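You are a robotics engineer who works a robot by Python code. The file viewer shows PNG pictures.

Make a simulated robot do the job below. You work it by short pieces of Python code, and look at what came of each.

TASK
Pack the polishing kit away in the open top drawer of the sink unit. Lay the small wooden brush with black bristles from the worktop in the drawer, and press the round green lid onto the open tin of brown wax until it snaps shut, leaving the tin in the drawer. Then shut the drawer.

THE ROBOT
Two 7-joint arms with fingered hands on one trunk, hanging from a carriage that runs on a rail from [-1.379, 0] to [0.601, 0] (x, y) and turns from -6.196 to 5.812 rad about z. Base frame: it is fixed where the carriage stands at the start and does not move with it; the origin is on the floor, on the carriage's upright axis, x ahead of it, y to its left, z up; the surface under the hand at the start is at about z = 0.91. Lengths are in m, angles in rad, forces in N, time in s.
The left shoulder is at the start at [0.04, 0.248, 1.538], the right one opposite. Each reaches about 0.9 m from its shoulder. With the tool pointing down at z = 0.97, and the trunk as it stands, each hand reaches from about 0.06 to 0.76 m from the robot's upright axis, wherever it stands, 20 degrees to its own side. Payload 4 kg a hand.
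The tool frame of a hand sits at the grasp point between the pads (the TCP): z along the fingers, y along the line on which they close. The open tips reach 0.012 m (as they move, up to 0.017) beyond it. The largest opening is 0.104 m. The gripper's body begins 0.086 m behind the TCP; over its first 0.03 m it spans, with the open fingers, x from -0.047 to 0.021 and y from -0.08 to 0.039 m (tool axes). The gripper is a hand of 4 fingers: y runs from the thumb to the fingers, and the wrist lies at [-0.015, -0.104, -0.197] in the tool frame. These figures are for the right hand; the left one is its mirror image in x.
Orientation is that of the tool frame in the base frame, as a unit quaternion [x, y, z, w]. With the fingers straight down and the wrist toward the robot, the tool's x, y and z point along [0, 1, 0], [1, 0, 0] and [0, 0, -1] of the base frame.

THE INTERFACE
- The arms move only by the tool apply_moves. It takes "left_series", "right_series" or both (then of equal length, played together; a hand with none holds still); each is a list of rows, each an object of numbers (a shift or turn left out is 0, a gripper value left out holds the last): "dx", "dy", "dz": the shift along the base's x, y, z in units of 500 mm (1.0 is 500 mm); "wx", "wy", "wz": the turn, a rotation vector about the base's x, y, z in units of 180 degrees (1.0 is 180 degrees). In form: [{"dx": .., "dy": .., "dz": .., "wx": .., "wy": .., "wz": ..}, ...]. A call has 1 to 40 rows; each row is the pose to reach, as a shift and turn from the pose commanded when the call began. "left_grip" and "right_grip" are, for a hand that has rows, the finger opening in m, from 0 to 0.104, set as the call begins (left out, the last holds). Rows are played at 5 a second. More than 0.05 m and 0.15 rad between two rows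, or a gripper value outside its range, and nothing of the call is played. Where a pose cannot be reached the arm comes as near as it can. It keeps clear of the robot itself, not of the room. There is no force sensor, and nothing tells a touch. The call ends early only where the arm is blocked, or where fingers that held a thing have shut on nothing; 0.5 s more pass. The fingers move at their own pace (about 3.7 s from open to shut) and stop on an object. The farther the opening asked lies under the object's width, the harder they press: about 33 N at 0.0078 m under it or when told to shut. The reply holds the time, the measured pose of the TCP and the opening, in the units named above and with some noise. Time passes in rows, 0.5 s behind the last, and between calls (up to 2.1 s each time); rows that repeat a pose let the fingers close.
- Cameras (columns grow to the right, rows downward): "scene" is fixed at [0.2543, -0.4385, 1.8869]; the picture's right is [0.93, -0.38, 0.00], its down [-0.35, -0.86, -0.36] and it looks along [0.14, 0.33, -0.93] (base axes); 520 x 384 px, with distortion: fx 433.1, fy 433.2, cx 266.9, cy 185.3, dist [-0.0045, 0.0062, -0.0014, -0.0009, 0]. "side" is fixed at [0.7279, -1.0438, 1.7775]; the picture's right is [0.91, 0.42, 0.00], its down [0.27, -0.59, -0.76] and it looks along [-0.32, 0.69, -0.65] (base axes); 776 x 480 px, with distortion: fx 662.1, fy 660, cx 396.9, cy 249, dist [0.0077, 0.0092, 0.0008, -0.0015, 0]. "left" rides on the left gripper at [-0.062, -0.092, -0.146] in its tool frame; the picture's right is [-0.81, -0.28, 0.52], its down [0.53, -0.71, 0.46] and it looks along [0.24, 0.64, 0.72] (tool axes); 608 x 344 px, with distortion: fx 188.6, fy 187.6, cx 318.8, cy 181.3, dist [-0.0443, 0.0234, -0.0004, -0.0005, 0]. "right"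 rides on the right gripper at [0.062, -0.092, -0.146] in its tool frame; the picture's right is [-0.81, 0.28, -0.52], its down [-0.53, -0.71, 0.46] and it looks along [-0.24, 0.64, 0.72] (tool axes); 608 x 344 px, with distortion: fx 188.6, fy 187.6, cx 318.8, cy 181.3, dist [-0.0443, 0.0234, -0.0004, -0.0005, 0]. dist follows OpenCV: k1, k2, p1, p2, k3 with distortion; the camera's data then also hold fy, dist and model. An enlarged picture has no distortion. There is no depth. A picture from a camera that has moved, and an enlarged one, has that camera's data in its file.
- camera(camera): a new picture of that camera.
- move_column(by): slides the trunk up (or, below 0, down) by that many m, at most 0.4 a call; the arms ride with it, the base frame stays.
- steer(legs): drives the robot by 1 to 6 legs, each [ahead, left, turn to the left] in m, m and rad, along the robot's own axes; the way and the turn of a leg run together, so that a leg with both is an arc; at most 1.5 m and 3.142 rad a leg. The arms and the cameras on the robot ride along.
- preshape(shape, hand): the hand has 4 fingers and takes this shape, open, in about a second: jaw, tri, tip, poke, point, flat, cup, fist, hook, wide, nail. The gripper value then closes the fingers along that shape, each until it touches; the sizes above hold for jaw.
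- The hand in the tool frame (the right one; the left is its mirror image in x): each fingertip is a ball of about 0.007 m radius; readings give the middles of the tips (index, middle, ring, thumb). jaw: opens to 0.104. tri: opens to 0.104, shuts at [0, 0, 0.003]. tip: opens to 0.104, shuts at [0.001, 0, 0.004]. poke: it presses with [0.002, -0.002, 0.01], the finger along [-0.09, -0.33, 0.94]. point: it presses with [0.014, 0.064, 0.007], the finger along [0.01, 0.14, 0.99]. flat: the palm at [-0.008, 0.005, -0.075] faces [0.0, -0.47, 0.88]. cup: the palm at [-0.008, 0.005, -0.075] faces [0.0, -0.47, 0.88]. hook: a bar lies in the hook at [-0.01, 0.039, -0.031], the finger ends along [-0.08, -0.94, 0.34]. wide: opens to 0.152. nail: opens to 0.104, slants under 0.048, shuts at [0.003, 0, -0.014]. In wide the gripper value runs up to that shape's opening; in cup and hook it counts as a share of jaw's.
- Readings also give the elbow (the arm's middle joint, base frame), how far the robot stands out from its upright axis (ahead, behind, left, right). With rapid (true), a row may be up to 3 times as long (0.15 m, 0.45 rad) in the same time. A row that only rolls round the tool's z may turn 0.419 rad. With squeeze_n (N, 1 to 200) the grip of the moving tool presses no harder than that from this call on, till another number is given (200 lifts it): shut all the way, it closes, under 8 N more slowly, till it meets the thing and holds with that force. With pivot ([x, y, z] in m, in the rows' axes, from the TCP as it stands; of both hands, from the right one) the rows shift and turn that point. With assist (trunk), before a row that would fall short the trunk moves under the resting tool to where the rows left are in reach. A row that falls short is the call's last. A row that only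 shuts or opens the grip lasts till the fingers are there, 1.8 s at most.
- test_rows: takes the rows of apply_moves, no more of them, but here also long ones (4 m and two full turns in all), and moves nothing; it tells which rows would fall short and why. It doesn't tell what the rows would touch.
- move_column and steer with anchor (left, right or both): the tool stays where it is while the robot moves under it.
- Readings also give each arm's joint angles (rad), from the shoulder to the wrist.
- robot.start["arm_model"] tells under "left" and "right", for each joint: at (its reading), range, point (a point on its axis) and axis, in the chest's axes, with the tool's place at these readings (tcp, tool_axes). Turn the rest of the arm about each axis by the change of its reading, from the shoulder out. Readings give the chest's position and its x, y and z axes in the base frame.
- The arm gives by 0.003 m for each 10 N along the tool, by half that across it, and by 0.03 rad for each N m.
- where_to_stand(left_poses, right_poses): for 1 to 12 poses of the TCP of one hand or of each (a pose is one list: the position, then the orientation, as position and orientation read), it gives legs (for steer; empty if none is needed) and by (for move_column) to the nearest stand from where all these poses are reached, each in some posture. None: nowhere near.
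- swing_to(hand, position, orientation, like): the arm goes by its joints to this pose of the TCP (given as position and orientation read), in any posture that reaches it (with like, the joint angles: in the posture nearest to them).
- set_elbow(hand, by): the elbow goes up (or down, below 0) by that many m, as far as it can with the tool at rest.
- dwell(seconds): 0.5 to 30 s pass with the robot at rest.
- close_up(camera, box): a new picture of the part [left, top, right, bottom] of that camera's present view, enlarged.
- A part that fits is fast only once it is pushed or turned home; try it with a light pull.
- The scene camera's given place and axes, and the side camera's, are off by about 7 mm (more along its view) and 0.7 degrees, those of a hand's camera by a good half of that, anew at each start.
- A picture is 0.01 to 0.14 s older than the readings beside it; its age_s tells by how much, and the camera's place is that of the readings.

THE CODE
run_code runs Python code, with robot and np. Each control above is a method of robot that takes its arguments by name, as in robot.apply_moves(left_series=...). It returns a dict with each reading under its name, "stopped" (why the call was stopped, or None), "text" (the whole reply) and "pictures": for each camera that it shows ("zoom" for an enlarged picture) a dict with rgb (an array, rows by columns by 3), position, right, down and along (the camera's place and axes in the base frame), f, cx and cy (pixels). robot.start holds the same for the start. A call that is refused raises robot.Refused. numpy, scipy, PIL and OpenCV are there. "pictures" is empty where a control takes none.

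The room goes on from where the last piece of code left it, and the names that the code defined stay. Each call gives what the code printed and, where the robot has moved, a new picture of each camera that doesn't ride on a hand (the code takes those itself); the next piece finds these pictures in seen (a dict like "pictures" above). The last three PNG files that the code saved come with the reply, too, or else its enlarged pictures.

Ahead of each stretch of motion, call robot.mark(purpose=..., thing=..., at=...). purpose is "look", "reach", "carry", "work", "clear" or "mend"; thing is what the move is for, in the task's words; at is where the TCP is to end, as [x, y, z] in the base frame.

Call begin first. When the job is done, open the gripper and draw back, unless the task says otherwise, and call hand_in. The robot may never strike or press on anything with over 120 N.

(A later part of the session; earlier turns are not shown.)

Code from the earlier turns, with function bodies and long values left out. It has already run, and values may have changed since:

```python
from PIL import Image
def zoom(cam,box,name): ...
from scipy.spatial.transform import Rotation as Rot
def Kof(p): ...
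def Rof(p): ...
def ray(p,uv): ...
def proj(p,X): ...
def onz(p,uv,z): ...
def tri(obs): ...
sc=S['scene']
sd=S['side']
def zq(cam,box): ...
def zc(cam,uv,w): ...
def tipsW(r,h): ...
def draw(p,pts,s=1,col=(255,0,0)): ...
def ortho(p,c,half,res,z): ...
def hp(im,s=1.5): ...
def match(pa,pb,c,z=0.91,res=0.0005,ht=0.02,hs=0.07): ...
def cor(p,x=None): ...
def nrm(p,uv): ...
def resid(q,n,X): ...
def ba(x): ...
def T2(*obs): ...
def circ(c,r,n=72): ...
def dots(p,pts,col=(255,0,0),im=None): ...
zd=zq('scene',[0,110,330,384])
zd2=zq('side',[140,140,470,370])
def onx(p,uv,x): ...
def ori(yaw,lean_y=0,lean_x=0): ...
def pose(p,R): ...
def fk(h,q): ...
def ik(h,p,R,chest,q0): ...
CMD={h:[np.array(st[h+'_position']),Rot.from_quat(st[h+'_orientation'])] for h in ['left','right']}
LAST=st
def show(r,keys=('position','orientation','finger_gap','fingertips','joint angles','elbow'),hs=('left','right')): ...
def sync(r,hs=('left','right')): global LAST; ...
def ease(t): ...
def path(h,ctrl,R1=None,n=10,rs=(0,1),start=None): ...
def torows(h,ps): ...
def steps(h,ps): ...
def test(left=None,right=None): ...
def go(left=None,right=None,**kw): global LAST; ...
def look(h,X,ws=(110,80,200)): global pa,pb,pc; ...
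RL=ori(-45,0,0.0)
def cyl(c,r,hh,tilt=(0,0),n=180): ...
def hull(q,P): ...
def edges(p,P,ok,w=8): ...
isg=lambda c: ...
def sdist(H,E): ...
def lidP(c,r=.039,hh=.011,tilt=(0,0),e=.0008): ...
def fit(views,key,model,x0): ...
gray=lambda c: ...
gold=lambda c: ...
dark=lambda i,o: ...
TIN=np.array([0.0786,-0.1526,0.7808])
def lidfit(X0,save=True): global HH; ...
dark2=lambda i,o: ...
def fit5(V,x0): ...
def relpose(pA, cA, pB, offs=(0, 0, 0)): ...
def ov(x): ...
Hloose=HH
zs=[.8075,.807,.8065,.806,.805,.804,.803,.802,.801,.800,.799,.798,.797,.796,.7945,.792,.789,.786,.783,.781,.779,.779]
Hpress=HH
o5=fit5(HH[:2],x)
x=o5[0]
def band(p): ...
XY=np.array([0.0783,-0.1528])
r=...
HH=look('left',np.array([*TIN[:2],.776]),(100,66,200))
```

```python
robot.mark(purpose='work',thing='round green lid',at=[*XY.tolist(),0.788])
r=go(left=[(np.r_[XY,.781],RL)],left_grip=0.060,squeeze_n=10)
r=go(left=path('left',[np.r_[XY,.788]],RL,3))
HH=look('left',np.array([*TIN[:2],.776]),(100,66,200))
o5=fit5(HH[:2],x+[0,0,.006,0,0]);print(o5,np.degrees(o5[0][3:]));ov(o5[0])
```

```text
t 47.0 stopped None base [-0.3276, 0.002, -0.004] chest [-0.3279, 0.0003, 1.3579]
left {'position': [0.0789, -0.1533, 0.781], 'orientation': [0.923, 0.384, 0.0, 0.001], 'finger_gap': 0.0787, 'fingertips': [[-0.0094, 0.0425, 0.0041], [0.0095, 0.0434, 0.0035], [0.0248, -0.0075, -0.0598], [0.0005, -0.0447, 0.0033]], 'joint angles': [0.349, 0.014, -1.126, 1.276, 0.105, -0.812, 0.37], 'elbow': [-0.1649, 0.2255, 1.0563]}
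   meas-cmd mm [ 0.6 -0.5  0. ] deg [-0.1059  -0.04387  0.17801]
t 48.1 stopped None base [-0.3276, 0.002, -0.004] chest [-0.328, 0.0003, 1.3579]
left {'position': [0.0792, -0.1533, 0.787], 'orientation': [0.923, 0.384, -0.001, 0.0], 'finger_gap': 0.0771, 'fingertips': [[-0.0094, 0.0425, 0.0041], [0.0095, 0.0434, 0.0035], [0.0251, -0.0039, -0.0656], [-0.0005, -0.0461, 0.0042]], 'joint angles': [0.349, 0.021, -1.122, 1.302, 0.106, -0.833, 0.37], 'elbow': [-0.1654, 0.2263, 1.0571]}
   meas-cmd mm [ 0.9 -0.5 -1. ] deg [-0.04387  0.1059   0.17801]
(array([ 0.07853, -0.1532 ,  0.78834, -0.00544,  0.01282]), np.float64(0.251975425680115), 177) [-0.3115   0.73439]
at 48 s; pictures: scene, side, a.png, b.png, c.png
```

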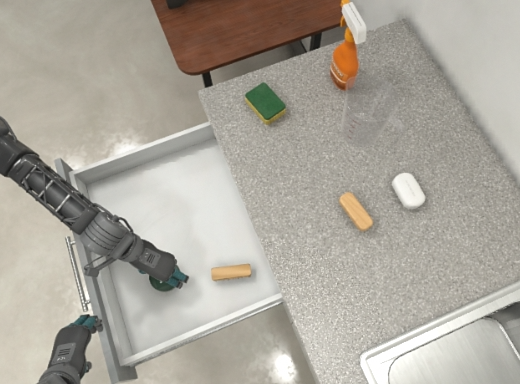

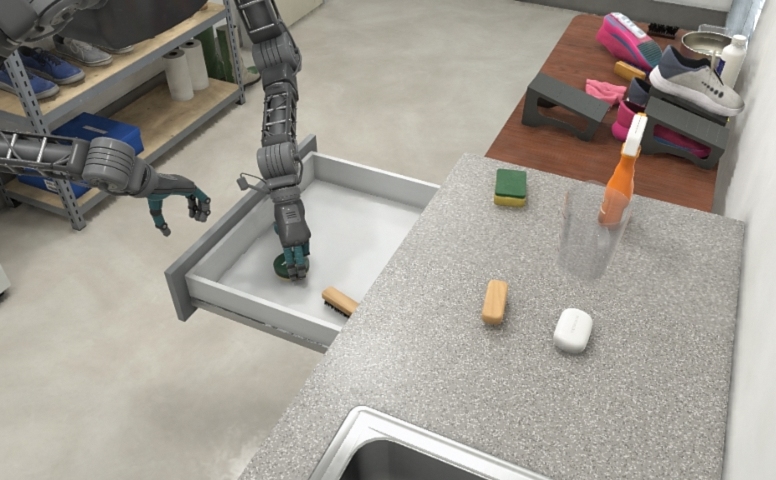

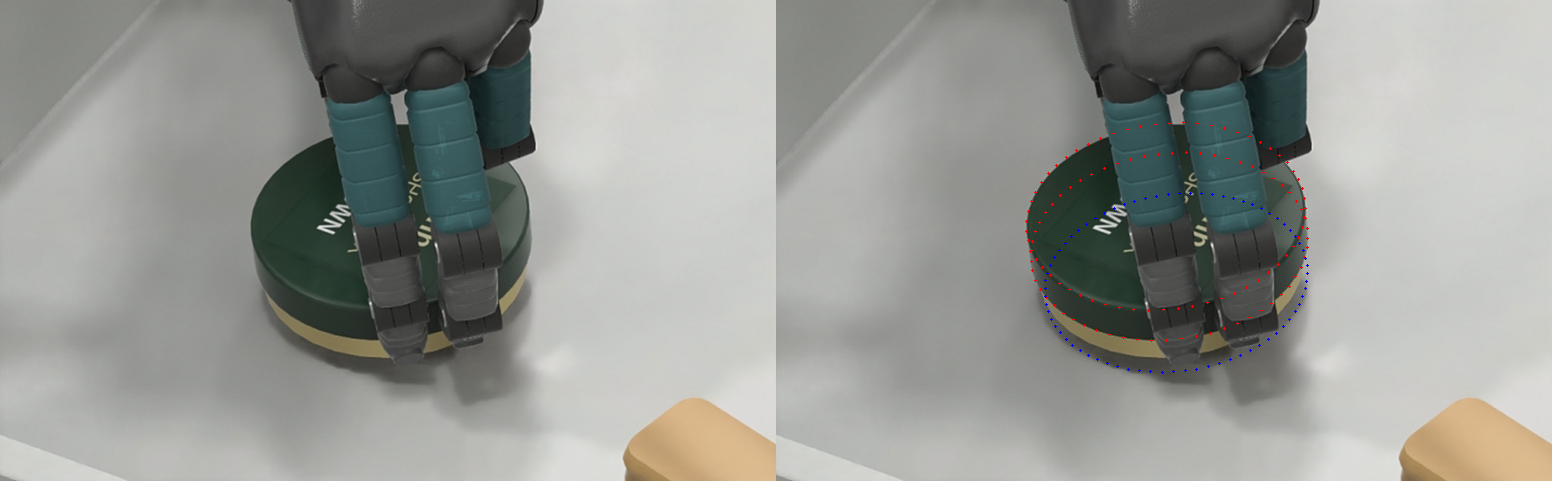

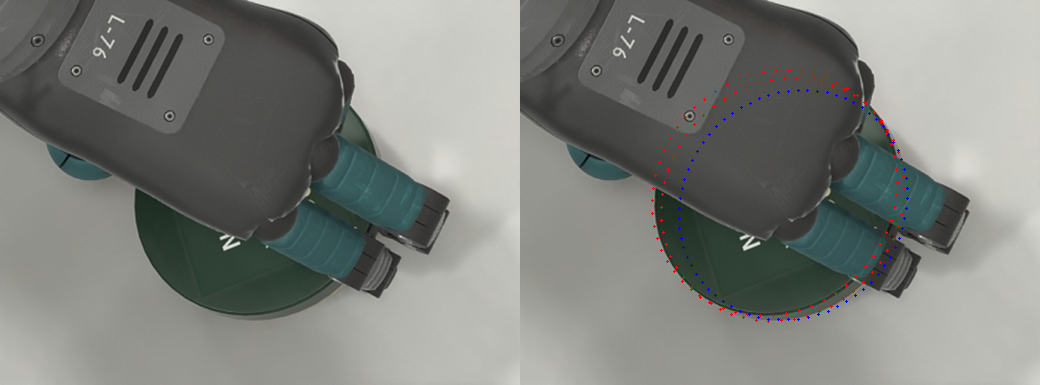

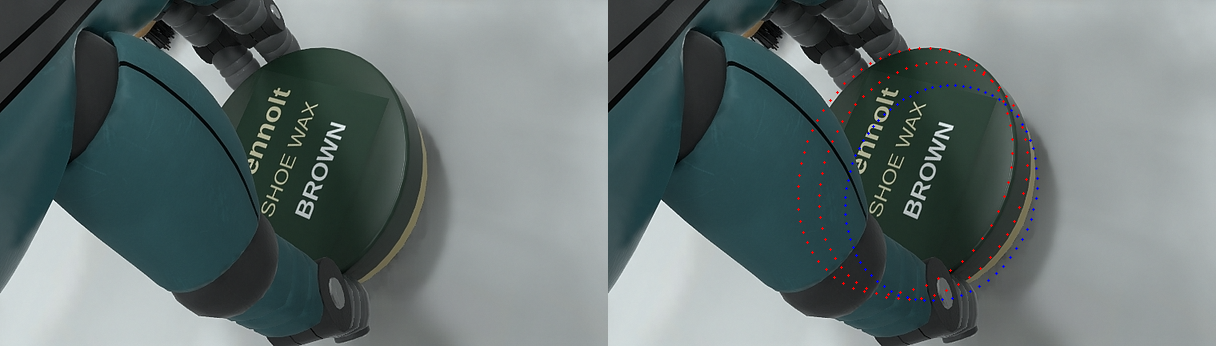

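```python
robot.mark(purpose='carry',thing='tin of brown wax',at=[*XY.tolist(),0.781])
r=go(left=path('left',[np.r_[XY,.7812]],RL,3))
PLU=np.array([0.09,0.06,1.0])
robot.mark(purpose='clear',thing='tin of brown wax',at=PLU.tolist())
p0=CMD['left'][0].copy()
r=go(left=[(p0,RL)]+path('left',[p0+[0,0,.13],p0+[.005,.04,.21],PLU],RL,13),left_grip=0.096)
pa=zc('side',proj(cor(sd),np.array([*TIN[:2],.776]))[0],100);pb=zc('scene',proj(cor(sc),np.array([*TIN[:2],.776]))[0],66)
o5=fit5([pa,pb],x);print(o5,np.degrees(o5[0][3:]),band(pa))
Image.fromarray(np.hstack([pa['rgb'][50:435],pb['rgb']])).save('a.png')
for h,n in [('right','b'),('left','c')]:
    f=robot.camera(camera=h)['pictures'][h];f['cam']=h;globals()['f_'+h]=f
    Image.fromarray(f['rgb']).resize((1216,688),Image.LANCZOS).save(n+'.png')
```

```text
t 49.0 stopped None base [-0.3276, 0.002, -0.004] chest [-0.328, 0.0003, 1.3579]
left {'position': [0.0769, -0.1522, 0.7797], 'orientation': [0.923, 0.384, -0.001, 0.0], 'finger_gap': 0.0771, 'fingertips': [[-0.0094, 0.0425, 0.0041], [0.0095, 0.0434, 0.0035], [0.0251, -0.0039, -0.0656], [-0.0005, -0.0461, 0.0042]], 'joint angles': [0.347, 0.016, -1.124, 1.279, 0.103, -0.813, 0.37], 'elbow': [-0.1615, 0.2269, 1.057]}
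   meas-cmd mm [-1.4  0.6 -1.5] deg [-0.04387  0.1059   0.17801]
t 52.9 stopped None base [-0.3276, 0.002, -0.004] chest [-0.3279, 0.0003, 1.3581]
left {'position': [0.0897, 0.0599, 0.9993], 'orientation': [0.923, 0.384, -0.001, 0.0], 'finger_gap': 0.0964, 'fingertips': [[-0.009, 0.0542, 0.0053], [0.0091, 0.055, 0.004], [0.0259, -0.0066, -0.0545], [-0.0003, -0.0556, 0.0032]], 'joint angles': [0.344, 0.625, -0.771, 2.18, 0.592, -1.265, 0.218], 'elbow': [-0.1746, 0.4213, 1.105]}
   meas-cmd mm [-0.3 -0.1 -0.7] deg [-0.04387  0.1059   0.17801]
(array([ 0.0784 , -0.15301,  0.7817 ,  0.00045, -0.00094]), np.float64(0.29210295704686473), 306) [ 0.02567 -0.0536 ] (np.float64(16.576800000000002), np.float64(17.02))
at 53 s; pictures: scene, side, a.png, b.png, c.png
```

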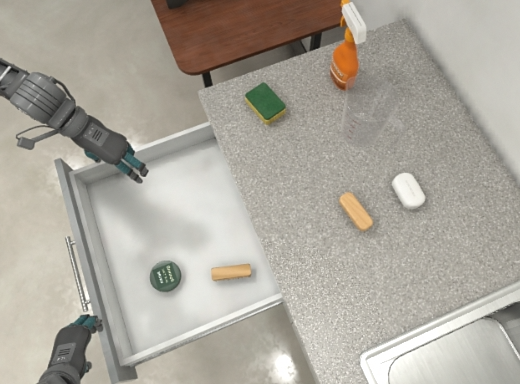

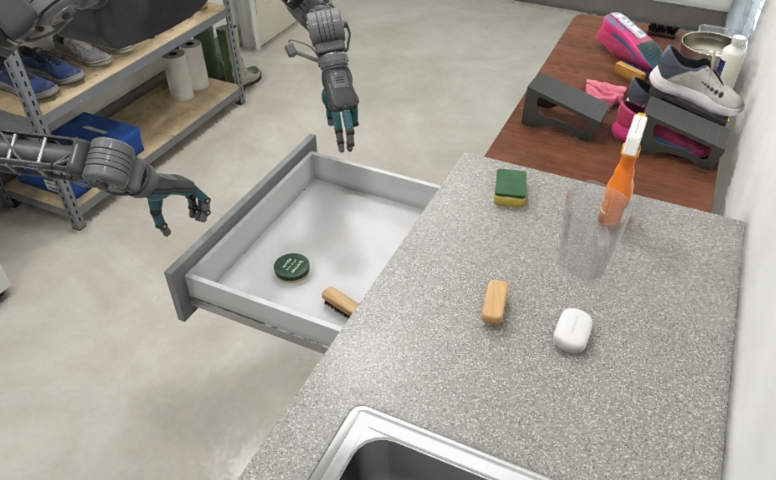

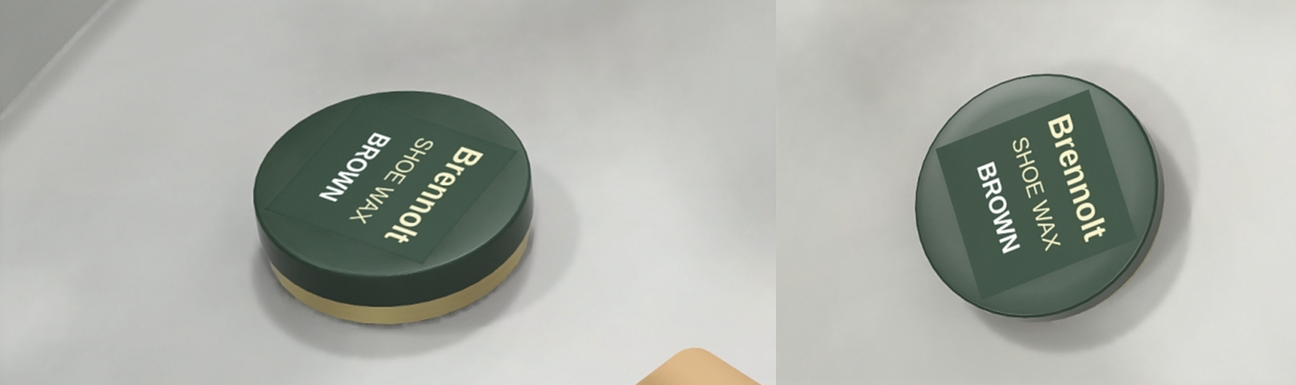

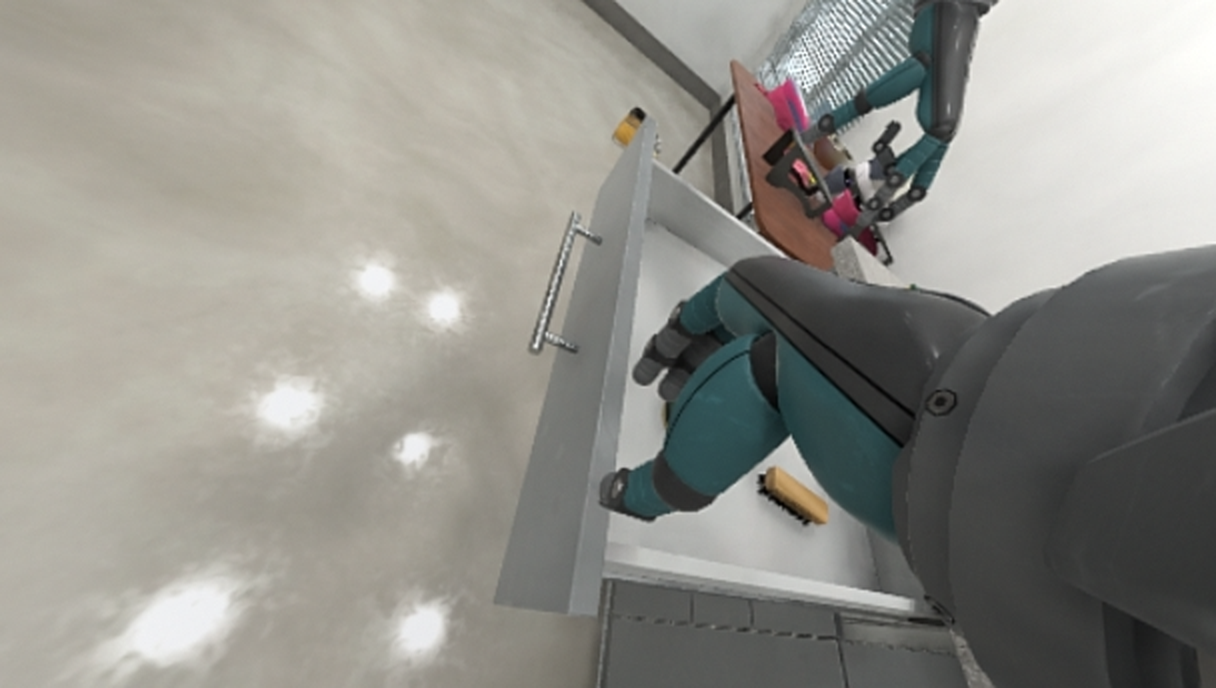

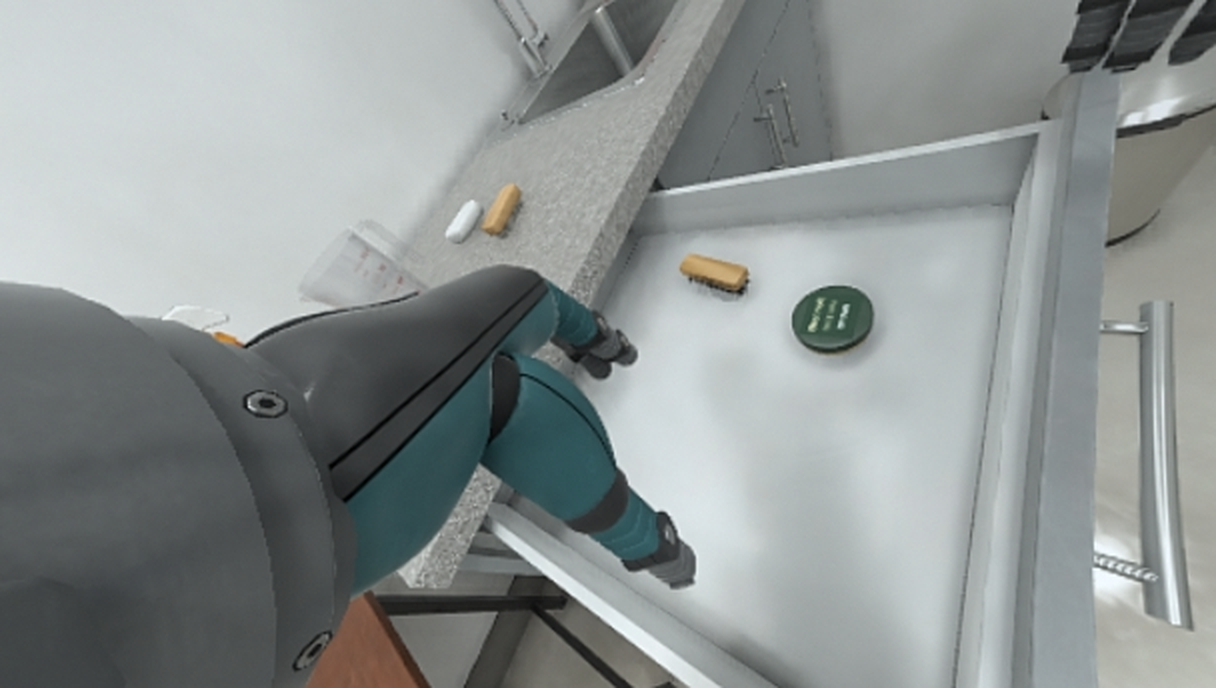

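```python
np.set_printoptions(precision=4)
hf=lambda u,v:(u/2-.25,v/2-.25)
print('front top corner',T2((f_right,hf(570,613)),(zd2,(95,276))),'bottom',T2((f_right,hf(494,603)),(zd2,(126,375))))
print('handle ends',T2((f_right,hf(534,351)),(zd,hf(251,565)),(f_left,hf(1156,303))),T2((f_right,hf(576,212)),(zd,hf(200,356))))
print('worktop underside',onx(cor(f_left),hf(449,586),.327))
zq1=zq('right',[330,260,510,344]);Image.fromarray(zq1['rgb']).resize((1216,692),Image.LANCZOS).save('a.png')
for z in [.725,.735]: print(onz(cor(f_right),hf(840,642),z),onz(cor(f_left),hf(740,110),z))
RD=ori(0,0,-55);print(RD.as_matrix())
PD=np.array([-0.115,-0.225,0.805])
pr1=path('right',[[-.15,-.26,.925],[-.19,-.225,.82],PD],RD,18,rs=(0,1))
pr2=path('right',[[0.335,-0.225,0.805]],RD,20,start=pr1[-1])
test(right=pr1+pr2)
q=np.array(LAST['right_joint angles'])
for p,R in (pr1+pr2)[1::3]:
    q,e,el=ik('right',p,R,np.array([-.328,0,1.358]),q);print(p,q,e,el)
```

```text
front top corner (array([-0.0849, -0.3492,  0.8626]), [0.0001, 0.0001]) bottom (array([-0.0856, -0.3484,  0.7226]), [0.0006, 0.0006])
handle ends (array([-0.1239, -0.1652,  0.7978]), [0.0039, 0.0019, 0.0026]) (array([-0.1259,  0.038 ,  0.7958]), [0.004, 0.004])
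worktop underside [0.327  0.2424 0.8695]
[ 0.3598 -0.3523  0.725 ] [ 0.3663 -0.67    0.725 ]
[ 0.3443 -0.3522  0.735 ] [ 0.3572 -0.6522  0.735 ]
[[ 0.      0.5736  0.8192]
 [ 1.      0.      0.    ]
 [ 0.      0.8192 -0.5736]]
[(np.float64(0.0352), 0.137)] right hand would fall short: row 13 (row 13: the arm would meet the robot's body; short by 0.011 m and 0.087 rad; another posture of the arm reaches the last pose; with assist the robot looks for a place from which the rows are in reach)
right fingertips at the last pose, as now bent (base frame): [[0.358, -0.219, 0.83], [0.358, -0.236, 0.83], [0.355, -0.252, 0.832], [0.319, -0.225, 0.776]]
[-0.0979 -0.269   0.9292] [-0.9101  0.7082  0.2963  2.3713  1.2502 -1.0783 -1.1778] 0.0 [-0.4599 -0.4661  1.1871]
[-0.1218 -0.2623  0.9183] [-1.0984  0.494   0.345   2.3851  1.3166 -0.8798 -1.3826] 0.0 [-0.5248 -0.4113  1.2045]
[-0.1475 -0.2493  0.8868] [-1.1419  0.0017  0.3593  2.2465  1.5874 -0.8688 -1.9166] 0.0 [-0.5711 -0.2596  1.1969]
[-0.1553 -0.2345  0.8432] [-1.0338 -0.3364  0.4263  1.9466  1.948  -0.9985 -2.3651] 0.0 [-0.5404 -0.1532  1.1751]
[-0.135  -0.2261  0.8125] [-0.9018 -0.3914  0.4144  1.6691  2.3078 -1.0473 -2.6315] 0.0 [-0.5095 -0.1359  1.147 ]
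[-0.1164 -0.225   0.8053] [-0.8322 -0.3914  0.3831  1.5506  2.5078 -1.0715 -2.746 ] 0.0 [-0.4938 -0.1351  1.1321]
[-0.104 -0.225  0.805] [-0.8092 -0.3914  0.3788  1.5473  2.5132 -1.0523 -2.7484] 0.0 [-0.4885 -0.135   1.1274]
[-0.0491 -0.225   0.805 ] [-0.7133 -0.3785  0.3614  1.5522  2.4863 -0.9461 -2.7338] 0.0 [-0.4661 -0.1385  1.1082]
[ 0.0405 -0.225   0.805 ] [-0.5284 -0.3453  0.343   1.5026  2.4522 -0.796  -2.7197] 0.0 [-0.4187 -0.1482  1.0767]
[ 0.1452 -0.225   0.805 ] [-0.2729 -0.2974  0.3437  1.3492  2.434  -0.6721 -2.7285] 0.0 [-0.3445 -0.1631  1.0486]
[ 0.2423 -0.225   0.805 ] [ 0.006  -0.2487  0.3793  1.0939  2.4445 -0.627  -2.7831] 0.0 [-0.2575 -0.1794  1.0409]
[ 0.3105 -0.225   0.805 ] [ 0.2478 -0.199   0.4383  0.7991  2.477  -0.6576 -2.8762] 0.0 [-0.1824 -0.1969  1.054 ]
[ 0.335 -0.225  0.805] [ 0.3589 -0.1682  0.4725  0.6363  2.498  -0.6944 -2.9337] 0.0 [-0.1492 -0.2077  1.0659]
at 53 s; pictures: scene, side, a.png
```

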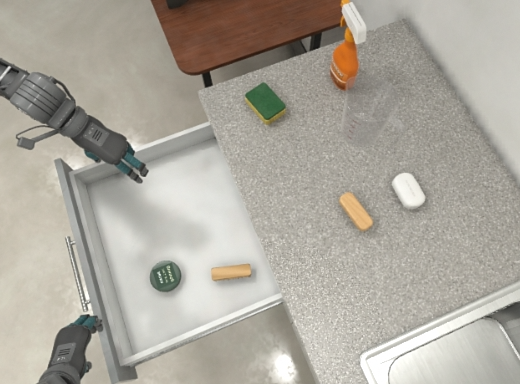

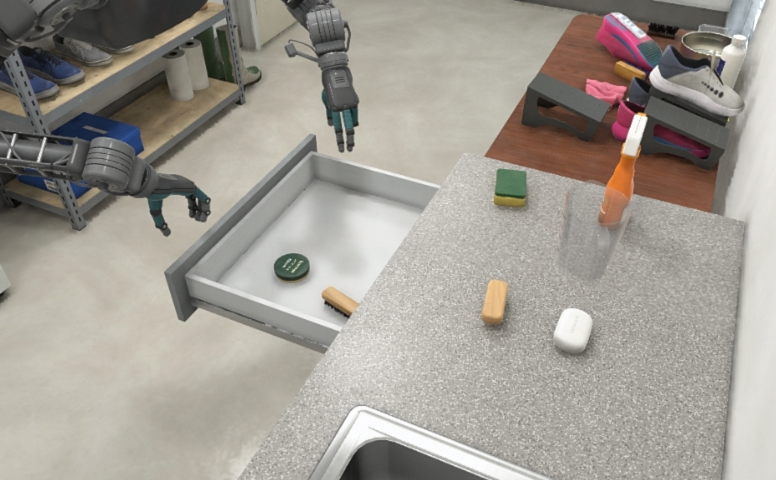

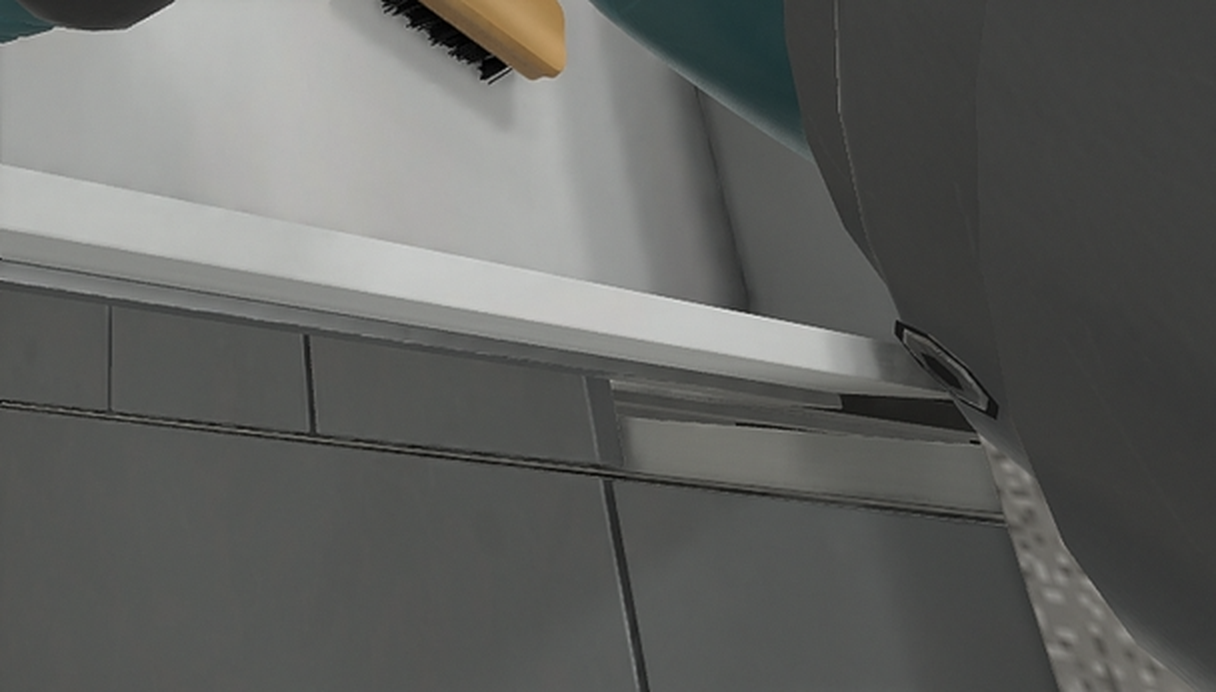

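```python
for th,ph,z in [(30,25,.77),(35,20,.775),(40,25,.785),(30,0,.77)]:
    RD=Rot.from_euler('x',ph,degrees=True)*ori(0,0,-th)
    PD=np.array([-0.135,-0.225,z])
    pr1=path('right',[[-.15,-.265,.925],[-.19,-.225,z+.02],PD],RD,16,rs=(0,1))
    pr2=path('right',[[0.35,-0.225,z]],RD,20,start=pr1[-1])
    print(th,ph);test(right=pr1+pr2)
    q=np.array(LAST['right_joint angles'])
    for i,(p,R) in enumerate((pr1+pr2)[2::3]):
        q,e,el=ik('right',p,R,np.array([-.328,0,1.358]),q)
        if i%2: print(p,q,e,el)
```

```text
30 25
[(np.float64(0.0379), 0.153)] every row is in reach
right fingertips at the last pose, as now bent (base frame): [[0.381, -0.225, 0.785], [0.381, -0.241, 0.778], [0.38, -0.256, 0.773], [0.323, -0.217, 0.752]]
[-0.1397 -0.257   0.8935] [-1.1085  0.3904  0.3218  2.3007  1.3988 -0.8437 -1.3461] 0.0 [-0.5402 -0.3807  1.1997]
[-0.1558 -0.2284  0.7902] [-0.9779 -0.2245  0.3526  1.8288  1.9226 -0.7843 -1.826 ] 0.0 [-0.5361 -0.1864  1.156 ]
[-0.1231 -0.225   0.77  ] [-0.8653 -0.3218  0.3856  1.7154  2.017  -0.7413 -1.839 ] 0.0 [-0.5066 -0.1566  1.1344]
[ 0.0326 -0.225   0.77  ] [-0.5652 -0.161   0.249   1.6427  1.8026 -0.4535 -1.5371] 0.0 [-0.435  -0.2037  1.0706]
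[ 0.25  -0.225  0.77 ] [ 0.0261 -0.0176  0.1453  1.1536  1.5975 -0.2929 -1.268 ] 0.0 [-0.2491 -0.247   1.0344]
[ 0.35  -0.225  0.77 ] [ 0.4468 -0.0452  0.3409  0.608   1.7781 -0.3673 -1.682 ] 0.0 [-0.1216 -0.2439  1.0778]
35 20
[(np.float64(0.0379), 0.153)] every row is in reach
right fingertips at the last pose, as now bent (base frame): [[0.38, -0.225, 0.792], [0.38, -0.241, 0.786], [0.378, -0.257, 0.783], [0.324, -0.218, 0.755]]
[-0.1394 -0.2571  0.8951] [-1.1257  0.369   0.3238  2.3091  1.4092 -0.82   -1.4032] 0.0 [-0.5454 -0.3744  1.2029]
[-0.1556 -0.2283  0.7945] [-0.9755 -0.296   0.3818  1.815   1.9892 -0.8284 -2.0002] 0.0 [-0.5317 -0.1646  1.1585]
[-0.1231 -0.225   0.775 ] [-0.8566 -0.3911  0.4202  1.6927  2.1066 -0.7999 -2.0425] 0.0 [-0.4999 -0.1362  1.1372]
[ 0.0326 -0.225   0.775 ] [-0.5638 -0.2566  0.3015  1.633   1.9409 -0.499  -1.8279] 0.0 [-0.4321 -0.1748  1.0751]
[ 0.25  -0.225  0.775] [ 0.0114 -0.0949  0.2141  1.1639  1.8371 -0.2904 -1.6744] 0.0 [-0.2542 -0.224   1.0348]
[ 0.35  -0.225  0.775] [ 0.4204 -0.0984  0.4115  0.6472  1.9559 -0.3727 -2.007 ] 0.0 [-0.13   -0.2286  1.0736]
40 25
[(np.float64(0.0379), 0.161)] every row is in reach
right fingertips at the last pose, as now bent (base frame): [[0.378, -0.227, 0.804], [0.378, -0.243, 0.797], [0.376, -0.258, 0.792], [0.326, -0.215, 0.763]]
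[-0.1388 -0.2574  0.8983] [-1.1206  0.3445  0.3428  2.2946  1.4751 -0.8467 -1.4522] 0.0 [-0.5472 -0.3676  1.2005]
[-0.1554 -0.2282  0.8031] [-0.9541 -0.3102  0.4155  1.7705  2.0727 -0.9225 -2.0078] 0.0 [-0.5269 -0.161   1.1542]
[-0.1231 -0.225   0.785 ] [-0.8401 -0.3914  0.4416  1.6436  2.2092 -0.8931 -2.0454] 0.0 [-0.4965 -0.1366  1.1338]
[ 0.0326 -0.225   0.785 ] [-0.5507 -0.2884  0.3458  1.5947  2.0801 -0.6005 -1.898 ] 0.0 [-0.4276 -0.166   1.0753]
[ 0.25  -0.225  0.785] [ 0.02   -0.1497  0.3064  1.1365  2.0183 -0.3992 -1.8466] 0.0 [-0.2522 -0.209   1.0365]
[ 0.35  -0.225  0.785] [ 0.4254 -0.1069  0.468   0.6113  2.1105 -0.473  -2.1186] 0.0 [-0.1293 -0.2274  1.0741]
30 0
[(np.float64(0.0379), 0.137)] right hand would fall short: row 12 (row 12: the arm would meet the robot's body; short by 0.008 m and 0.052 rad; another posture of the arm reaches the last pose; with assist the robot looks for a place from which the rows are in reach)
right fingertips at the last pose, as now bent (base frame): [[0.381, -0.219, 0.783], [0.381, -0.236, 0.783], [0.38, -0.252, 0.786], [0.323, -0.225, 0.751]]
[-0.1397 -0.257   0.8935] [-1.1419  0.339   0.2936  2.3639  1.2218 -0.7885 -1.3593] 0.0 [-0.5513 -0.3645  1.2052]
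[-0.1558 -0.2284  0.7902] [-1.0297 -0.3914  0.3315  1.9174  1.8511 -0.6615 -2.218 ] 0.0 [-0.5333 -0.1337  1.1766]
[-0.1231 -0.225   0.77  ] [-0.9429 -0.3902  0.2789  1.7948  2.1762 -0.5423 -2.4409] 0.0 [-0.5161 -0.1327  1.1559]
[ 0.0326 -0.225   0.77  ] [-0.6255 -0.1401  0.0894  1.7223  2.1145 -0.1383 -2.2355] 0.0 [-0.4515 -0.2057  1.0793]
[ 0.25  -0.225  0.77 ] [-0.0061  0.0719 -0.1184  1.247   2.291   0.1087 -2.1819] 0.0 [-0.2595 -0.268   1.034 ]
[ 0.35  -0.225  0.77 ] [ 0.3653 -0.0702  0.1333  0.7716  2.1883 -0.0583 -2.3319] 0.0 [-0.1438 -0.2296  1.0663]
at 53 s; pictures: scene, side
```

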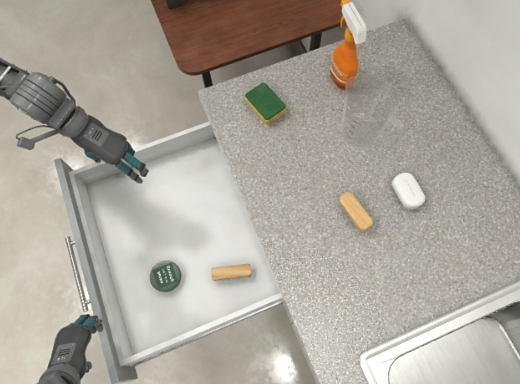

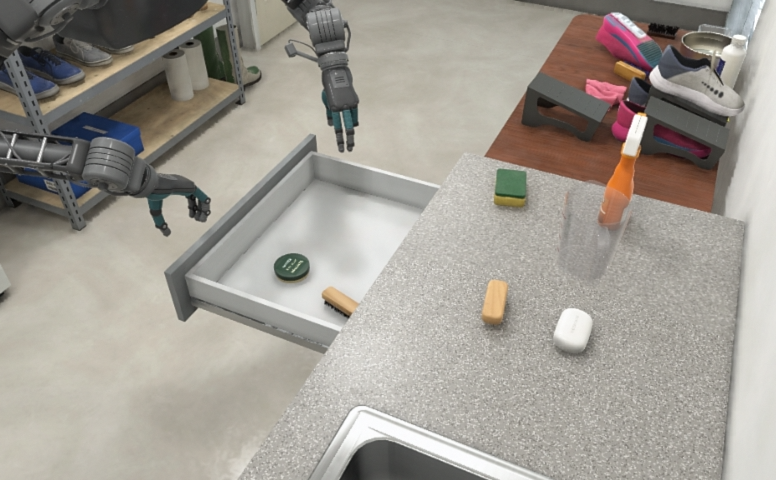

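```python
RD=Rot.from_euler('x',28,degrees=True)*ori(0,0,-38);zD=.78;yD=-.225
PD=np.array([-0.135,yD,zD])
pr1=path('right',[[-.16,-.265,.925],[-.19,yD,zD+.03],PD],RD,18,rs=(0,1))
env=np.array([[x_,y_,z_] for x_ in(.006,-.028) for y_,z_ in[(.033,.004),(.042,-.015),(.05,-.04),(.025,-.08)]]+[[0,-.034,.003],[0,-.05,-.05]]+[[x_,y_,z_] for x_ in(.012,-.038) for y_ in(-.07,.03) for z_ in(-.09,-.116)]+[[.062,-.092,-.146]])
def dbox(P,lo,hi): return np.linalg.norm(np.maximum(0,np.maximum(np.array(lo)-P,P-np.array(hi))),axis=1).min()-.01
cl=[(round(dbox(p+R.apply(env),[-.086,-.35,.72],[0,.22,.863]),3),round(dbox(p+R.apply(env),[-.132,-.167,.786],[-.08,.04,.805]),3)) for p,R in pr1]
print(np.array(cl).T)
print('worktop clearance at the end',dbox(np.array([.333,yD,zD])+RD.apply(env),[.326,-1,.869],[1,1,.91]))
test(right=pr1+path('right',[[0.345,yD,zD]],RD,20,start=pr1[-1]))
if np.array(cl)[:-4].min()>.015 and np.array(cl).min()>.003 and steps('right',pr1)[1]<.15:
    robot.mark(purpose='reach',thing='top drawer',at=PD.tolist())
    r=go(right=pr1);print(tipsW(r,'right'))
    pa=zc('scene',proj(cor(sc),PD)[0],120);Image.fromarray(pa['rgb']).save('a.png')
    pb=zc('right',(304,200),400);Image.fromarray(pb['rgb']).save('b.png')
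```

```text
[[0.053 0.054 0.054 0.051 0.047 0.04  0.032 0.025 0.022 0.025 0.027 0.028
  0.026 0.023 0.018 0.014 0.012 0.011]
 [0.129 0.129 0.128 0.126 0.121 0.114 0.105 0.094 0.082 0.07  0.06  0.052
  0.048 0.047 0.048 0.049 0.05  0.051]]
worktop clearance at the end 0.015163822265228047
[(np.float64(0.0375), 0.145)] every row is in reach
right fingertips at the last pose, as now bent (base frame): [[0.374, -0.228, 0.798], [0.374, -0.243, 0.79], [0.372, -0.258, 0.785], [0.321, -0.214, 0.76]]
t 56.8 stopped None base [-0.3277, 0.002, -0.004] chest [-0.3279, 0.0003, 1.3586]
right {'position': [-0.1342, -0.2261, 0.7795], 'orientation': [0.703, 0.593, 0.387, 0.062], 'finger_gap': 0.0517, 'fingertips': [[0.0052, 0.0333, 0.0039], [-0.0105, 0.0327, 0.0038], [-0.0274, 0.0328, 0.0004], [0.0002, -0.0344, 0.0026]], 'joint angles': [-0.934, -0.115, 0.19, 1.627, 2.621, -0.742, -2.231], 'elbow': [-0.5286, -0.2169, 1.1437]}
   meas-cmd mm [ 0.8 -1.1 -0.5] deg [ 0.0892 -0.2399  0.0908]
[[-0.1056 -0.2297  0.7974]
 [-0.1061 -0.2434  0.7898]
 [-0.1081 -0.2596  0.7842]
 [-0.1596 -0.215   0.759 ]]
at 57 s; pictures: scene, side, a.png, b.png
```

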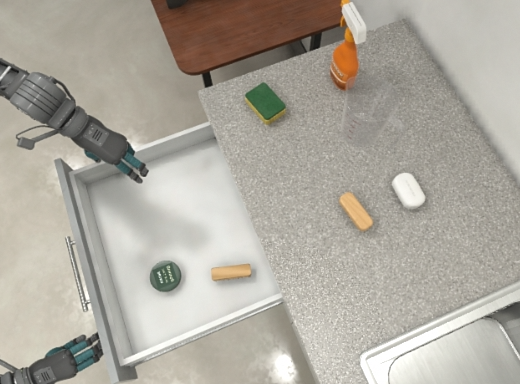

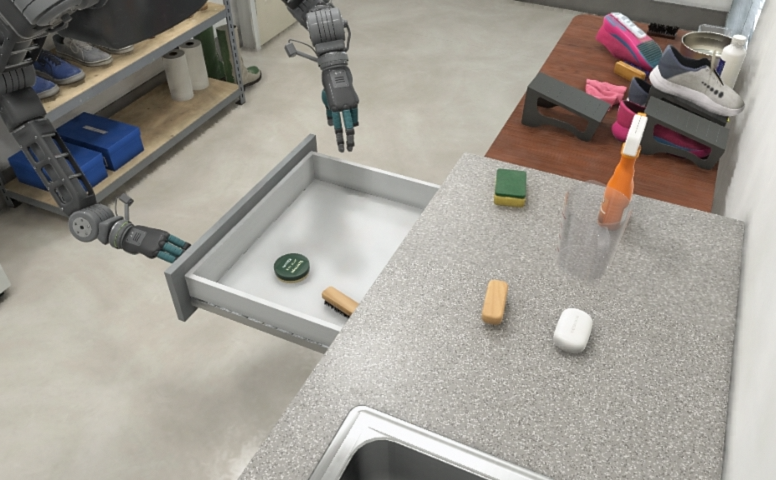

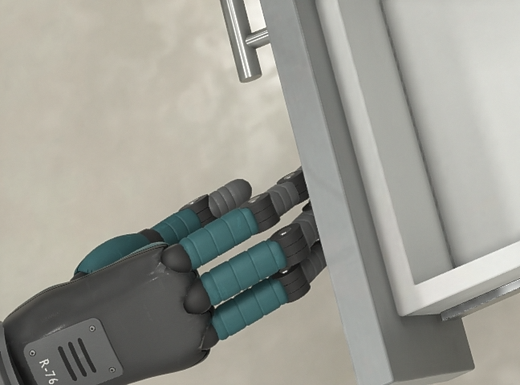

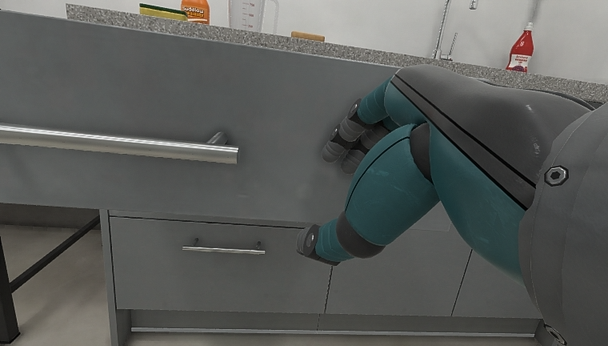

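```python
robot.mark(purpose='work',thing='top drawer',at=[0.332,yD,zD])
pr2=path('right',[[0.322,yD,zD]],RD,22);test(right=pr2)
r=go(right=pr2);print(tipsW(r,'right'))
for h,n in [('right','b'),('left','c')]:
    f=robot.camera(camera=h)['pictures'][h];f['cam']=h;globals()['f2_'+h]=f
    Image.fromarray(f['rgb']).resize((1216,688),Image.LANCZOS).save(n+'.png')
pa=zc('left',proj(cor(f2_left),[.36,-.3,.78])[0],110);Image.fromarray(pa['rgb']).resize((1216,692),Image.LANCZOS).save('a.png');D1=pa
```

```text
[(np.float64(0.0325), 0.0)] every row is in reach
right fingertips at the last pose, as now bent (base frame): [[0.351, -0.228, 0.798], [0.351, -0.243, 0.79], [0.349, -0.258, 0.785], [0.298, -0.214, 0.76]]
t 61.7 stopped None base [-0.3276, 0.002, -0.004] chest [-0.3279, 0.0003, 1.358]
right {'position': [0.322, -0.2251, 0.7808], 'orientation': [0.703, 0.594, 0.386, 0.064], 'finger_gap': 0.0523, 'fingertips': [[0.0052, 0.0333, 0.0039], [-0.0111, 0.0334, 0.0041], [-0.0274, 0.0328, 0.0004], [0.0002, -0.0344, 0.0026]], 'joint angles': [0.269, 0.003, 0.119, 0.787, 2.431, -0.358, -2.046], 'elbow': [-0.1711, -0.2528, 1.055]}
   meas-cmd mm [ 0.  -0.1  0.8] deg [-0.1843 -0.288   0.0761]
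[[ 0.3506 -0.2286  0.7988]
 [ 0.3508 -0.243   0.7911]
 [ 0.3481 -0.2586  0.7857]
 [ 0.2966 -0.2141  0.7602]]
at 62 s; pictures: scene, side, b.png, c.png, a.png
```

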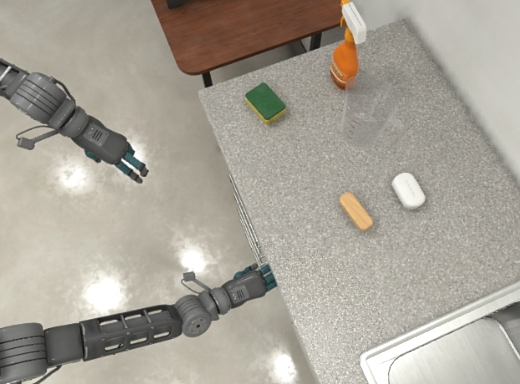

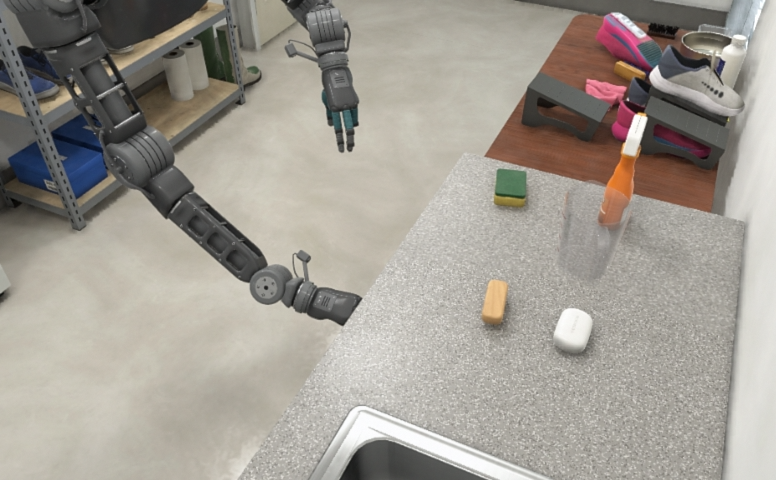

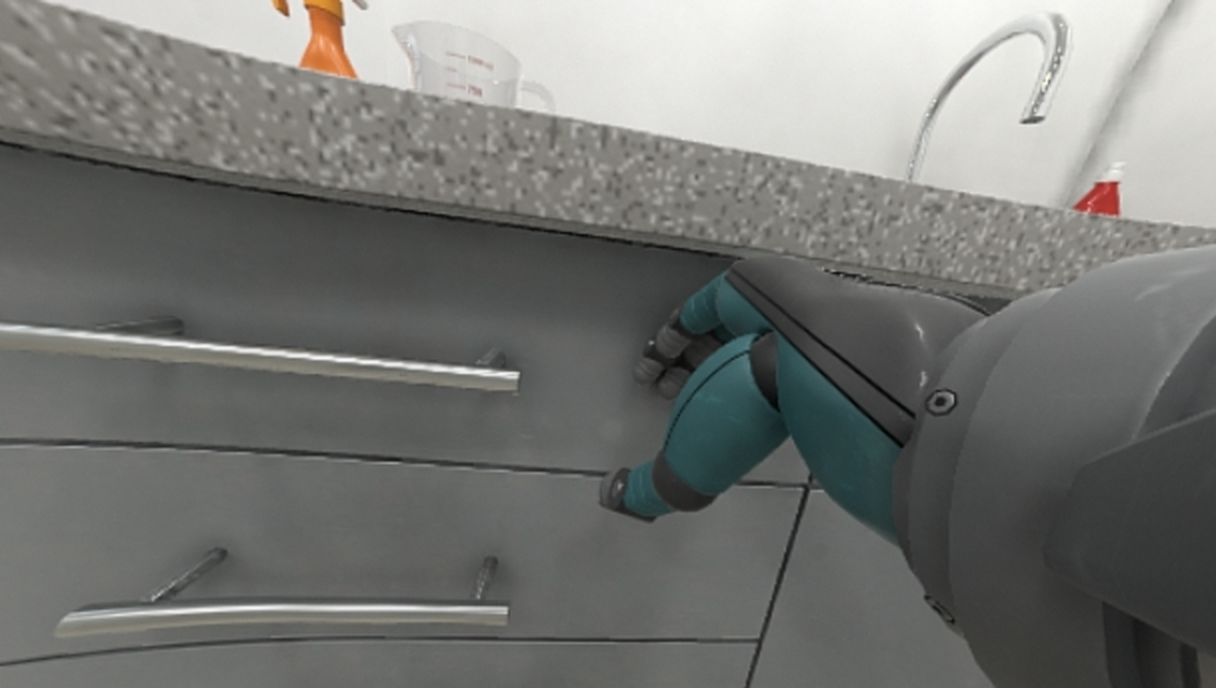

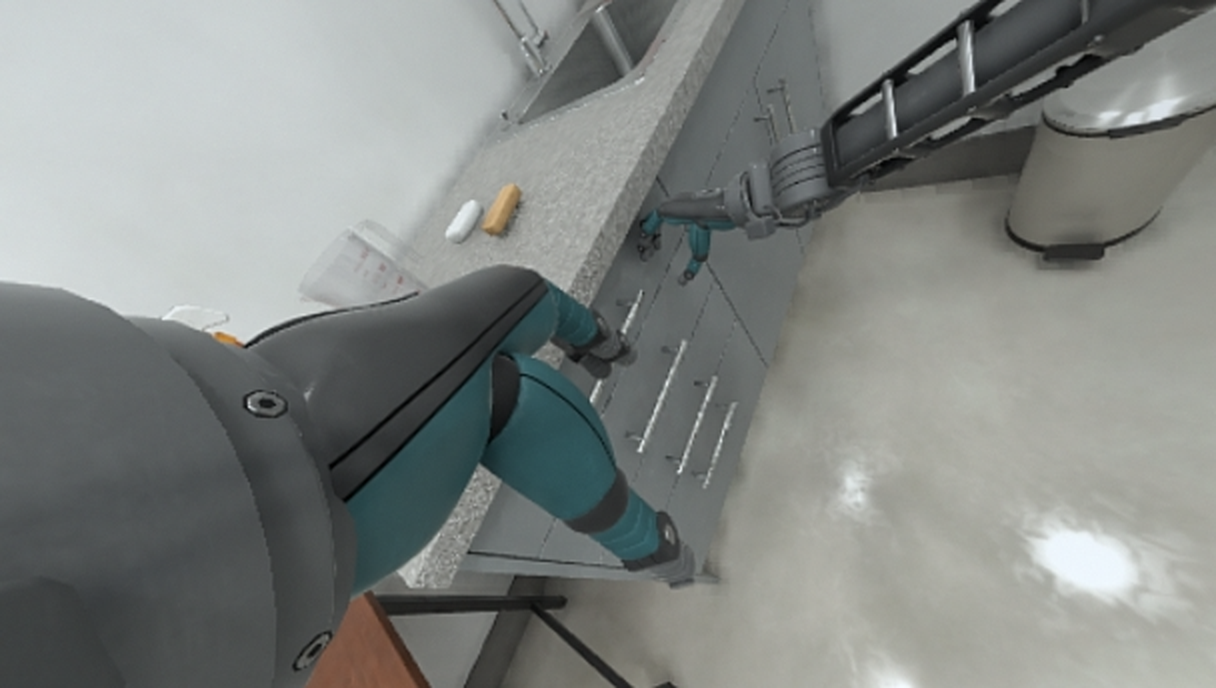

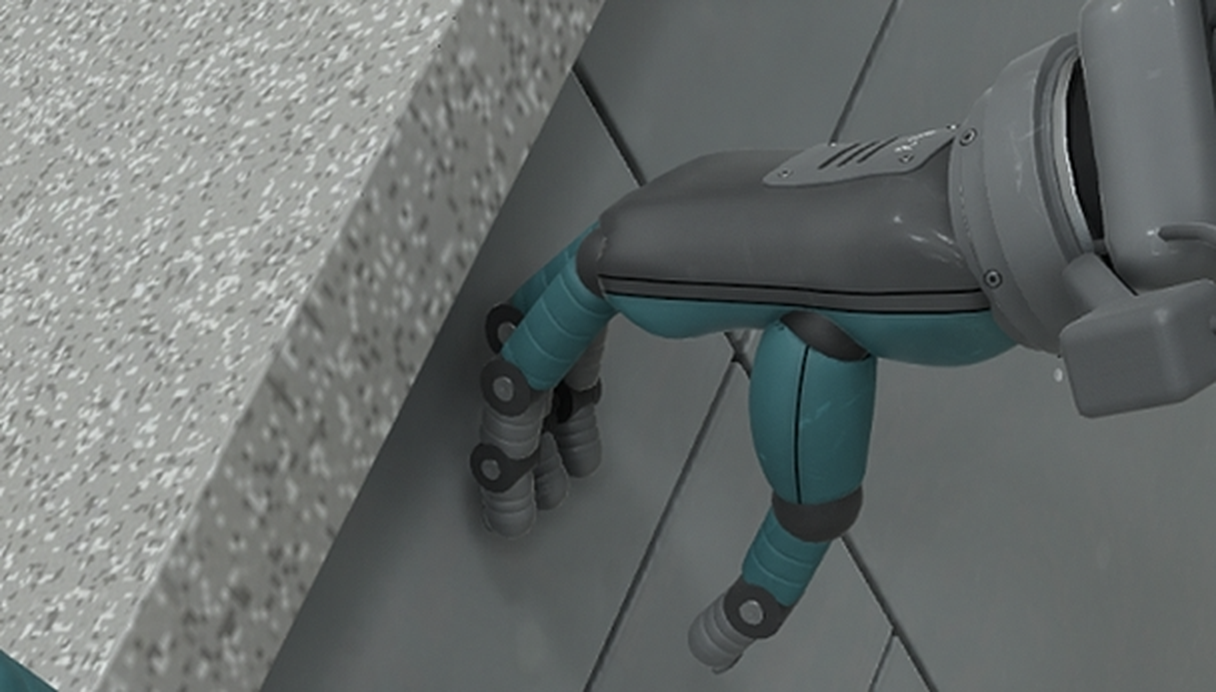

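```python
E1=zq('right',[180,165,340,325]);E2=zc('left',(330,160),90);E3=zc('left',(265,276),80);E4=zc('right',(404,243),50)
Image.fromarray(E1['rgb']).resize((1216,692),Image.LANCZOS).save('a.png');Image.fromarray(E2['rgb']).resize((1216,692),Image.LANCZOS).save('b.png')
Image.fromarray(np.hstack([E3['rgb'],E4['rgb']])).save('c.png')
print(T2((f2_right,hf(519,382)),(f2_left,hf(641,291))),T2((f2_right,hf(508,615)),(f2_left,hf(684,341))))
```

```text
(array([ 0.3293, -0.1649,  0.7963]), [0.002, 0.002]) (array([ 0.3259, -0.1649,  0.6554]), [0.0015, 0.0015])
at 62 s; pictures: a.png, b.png, c.png
```

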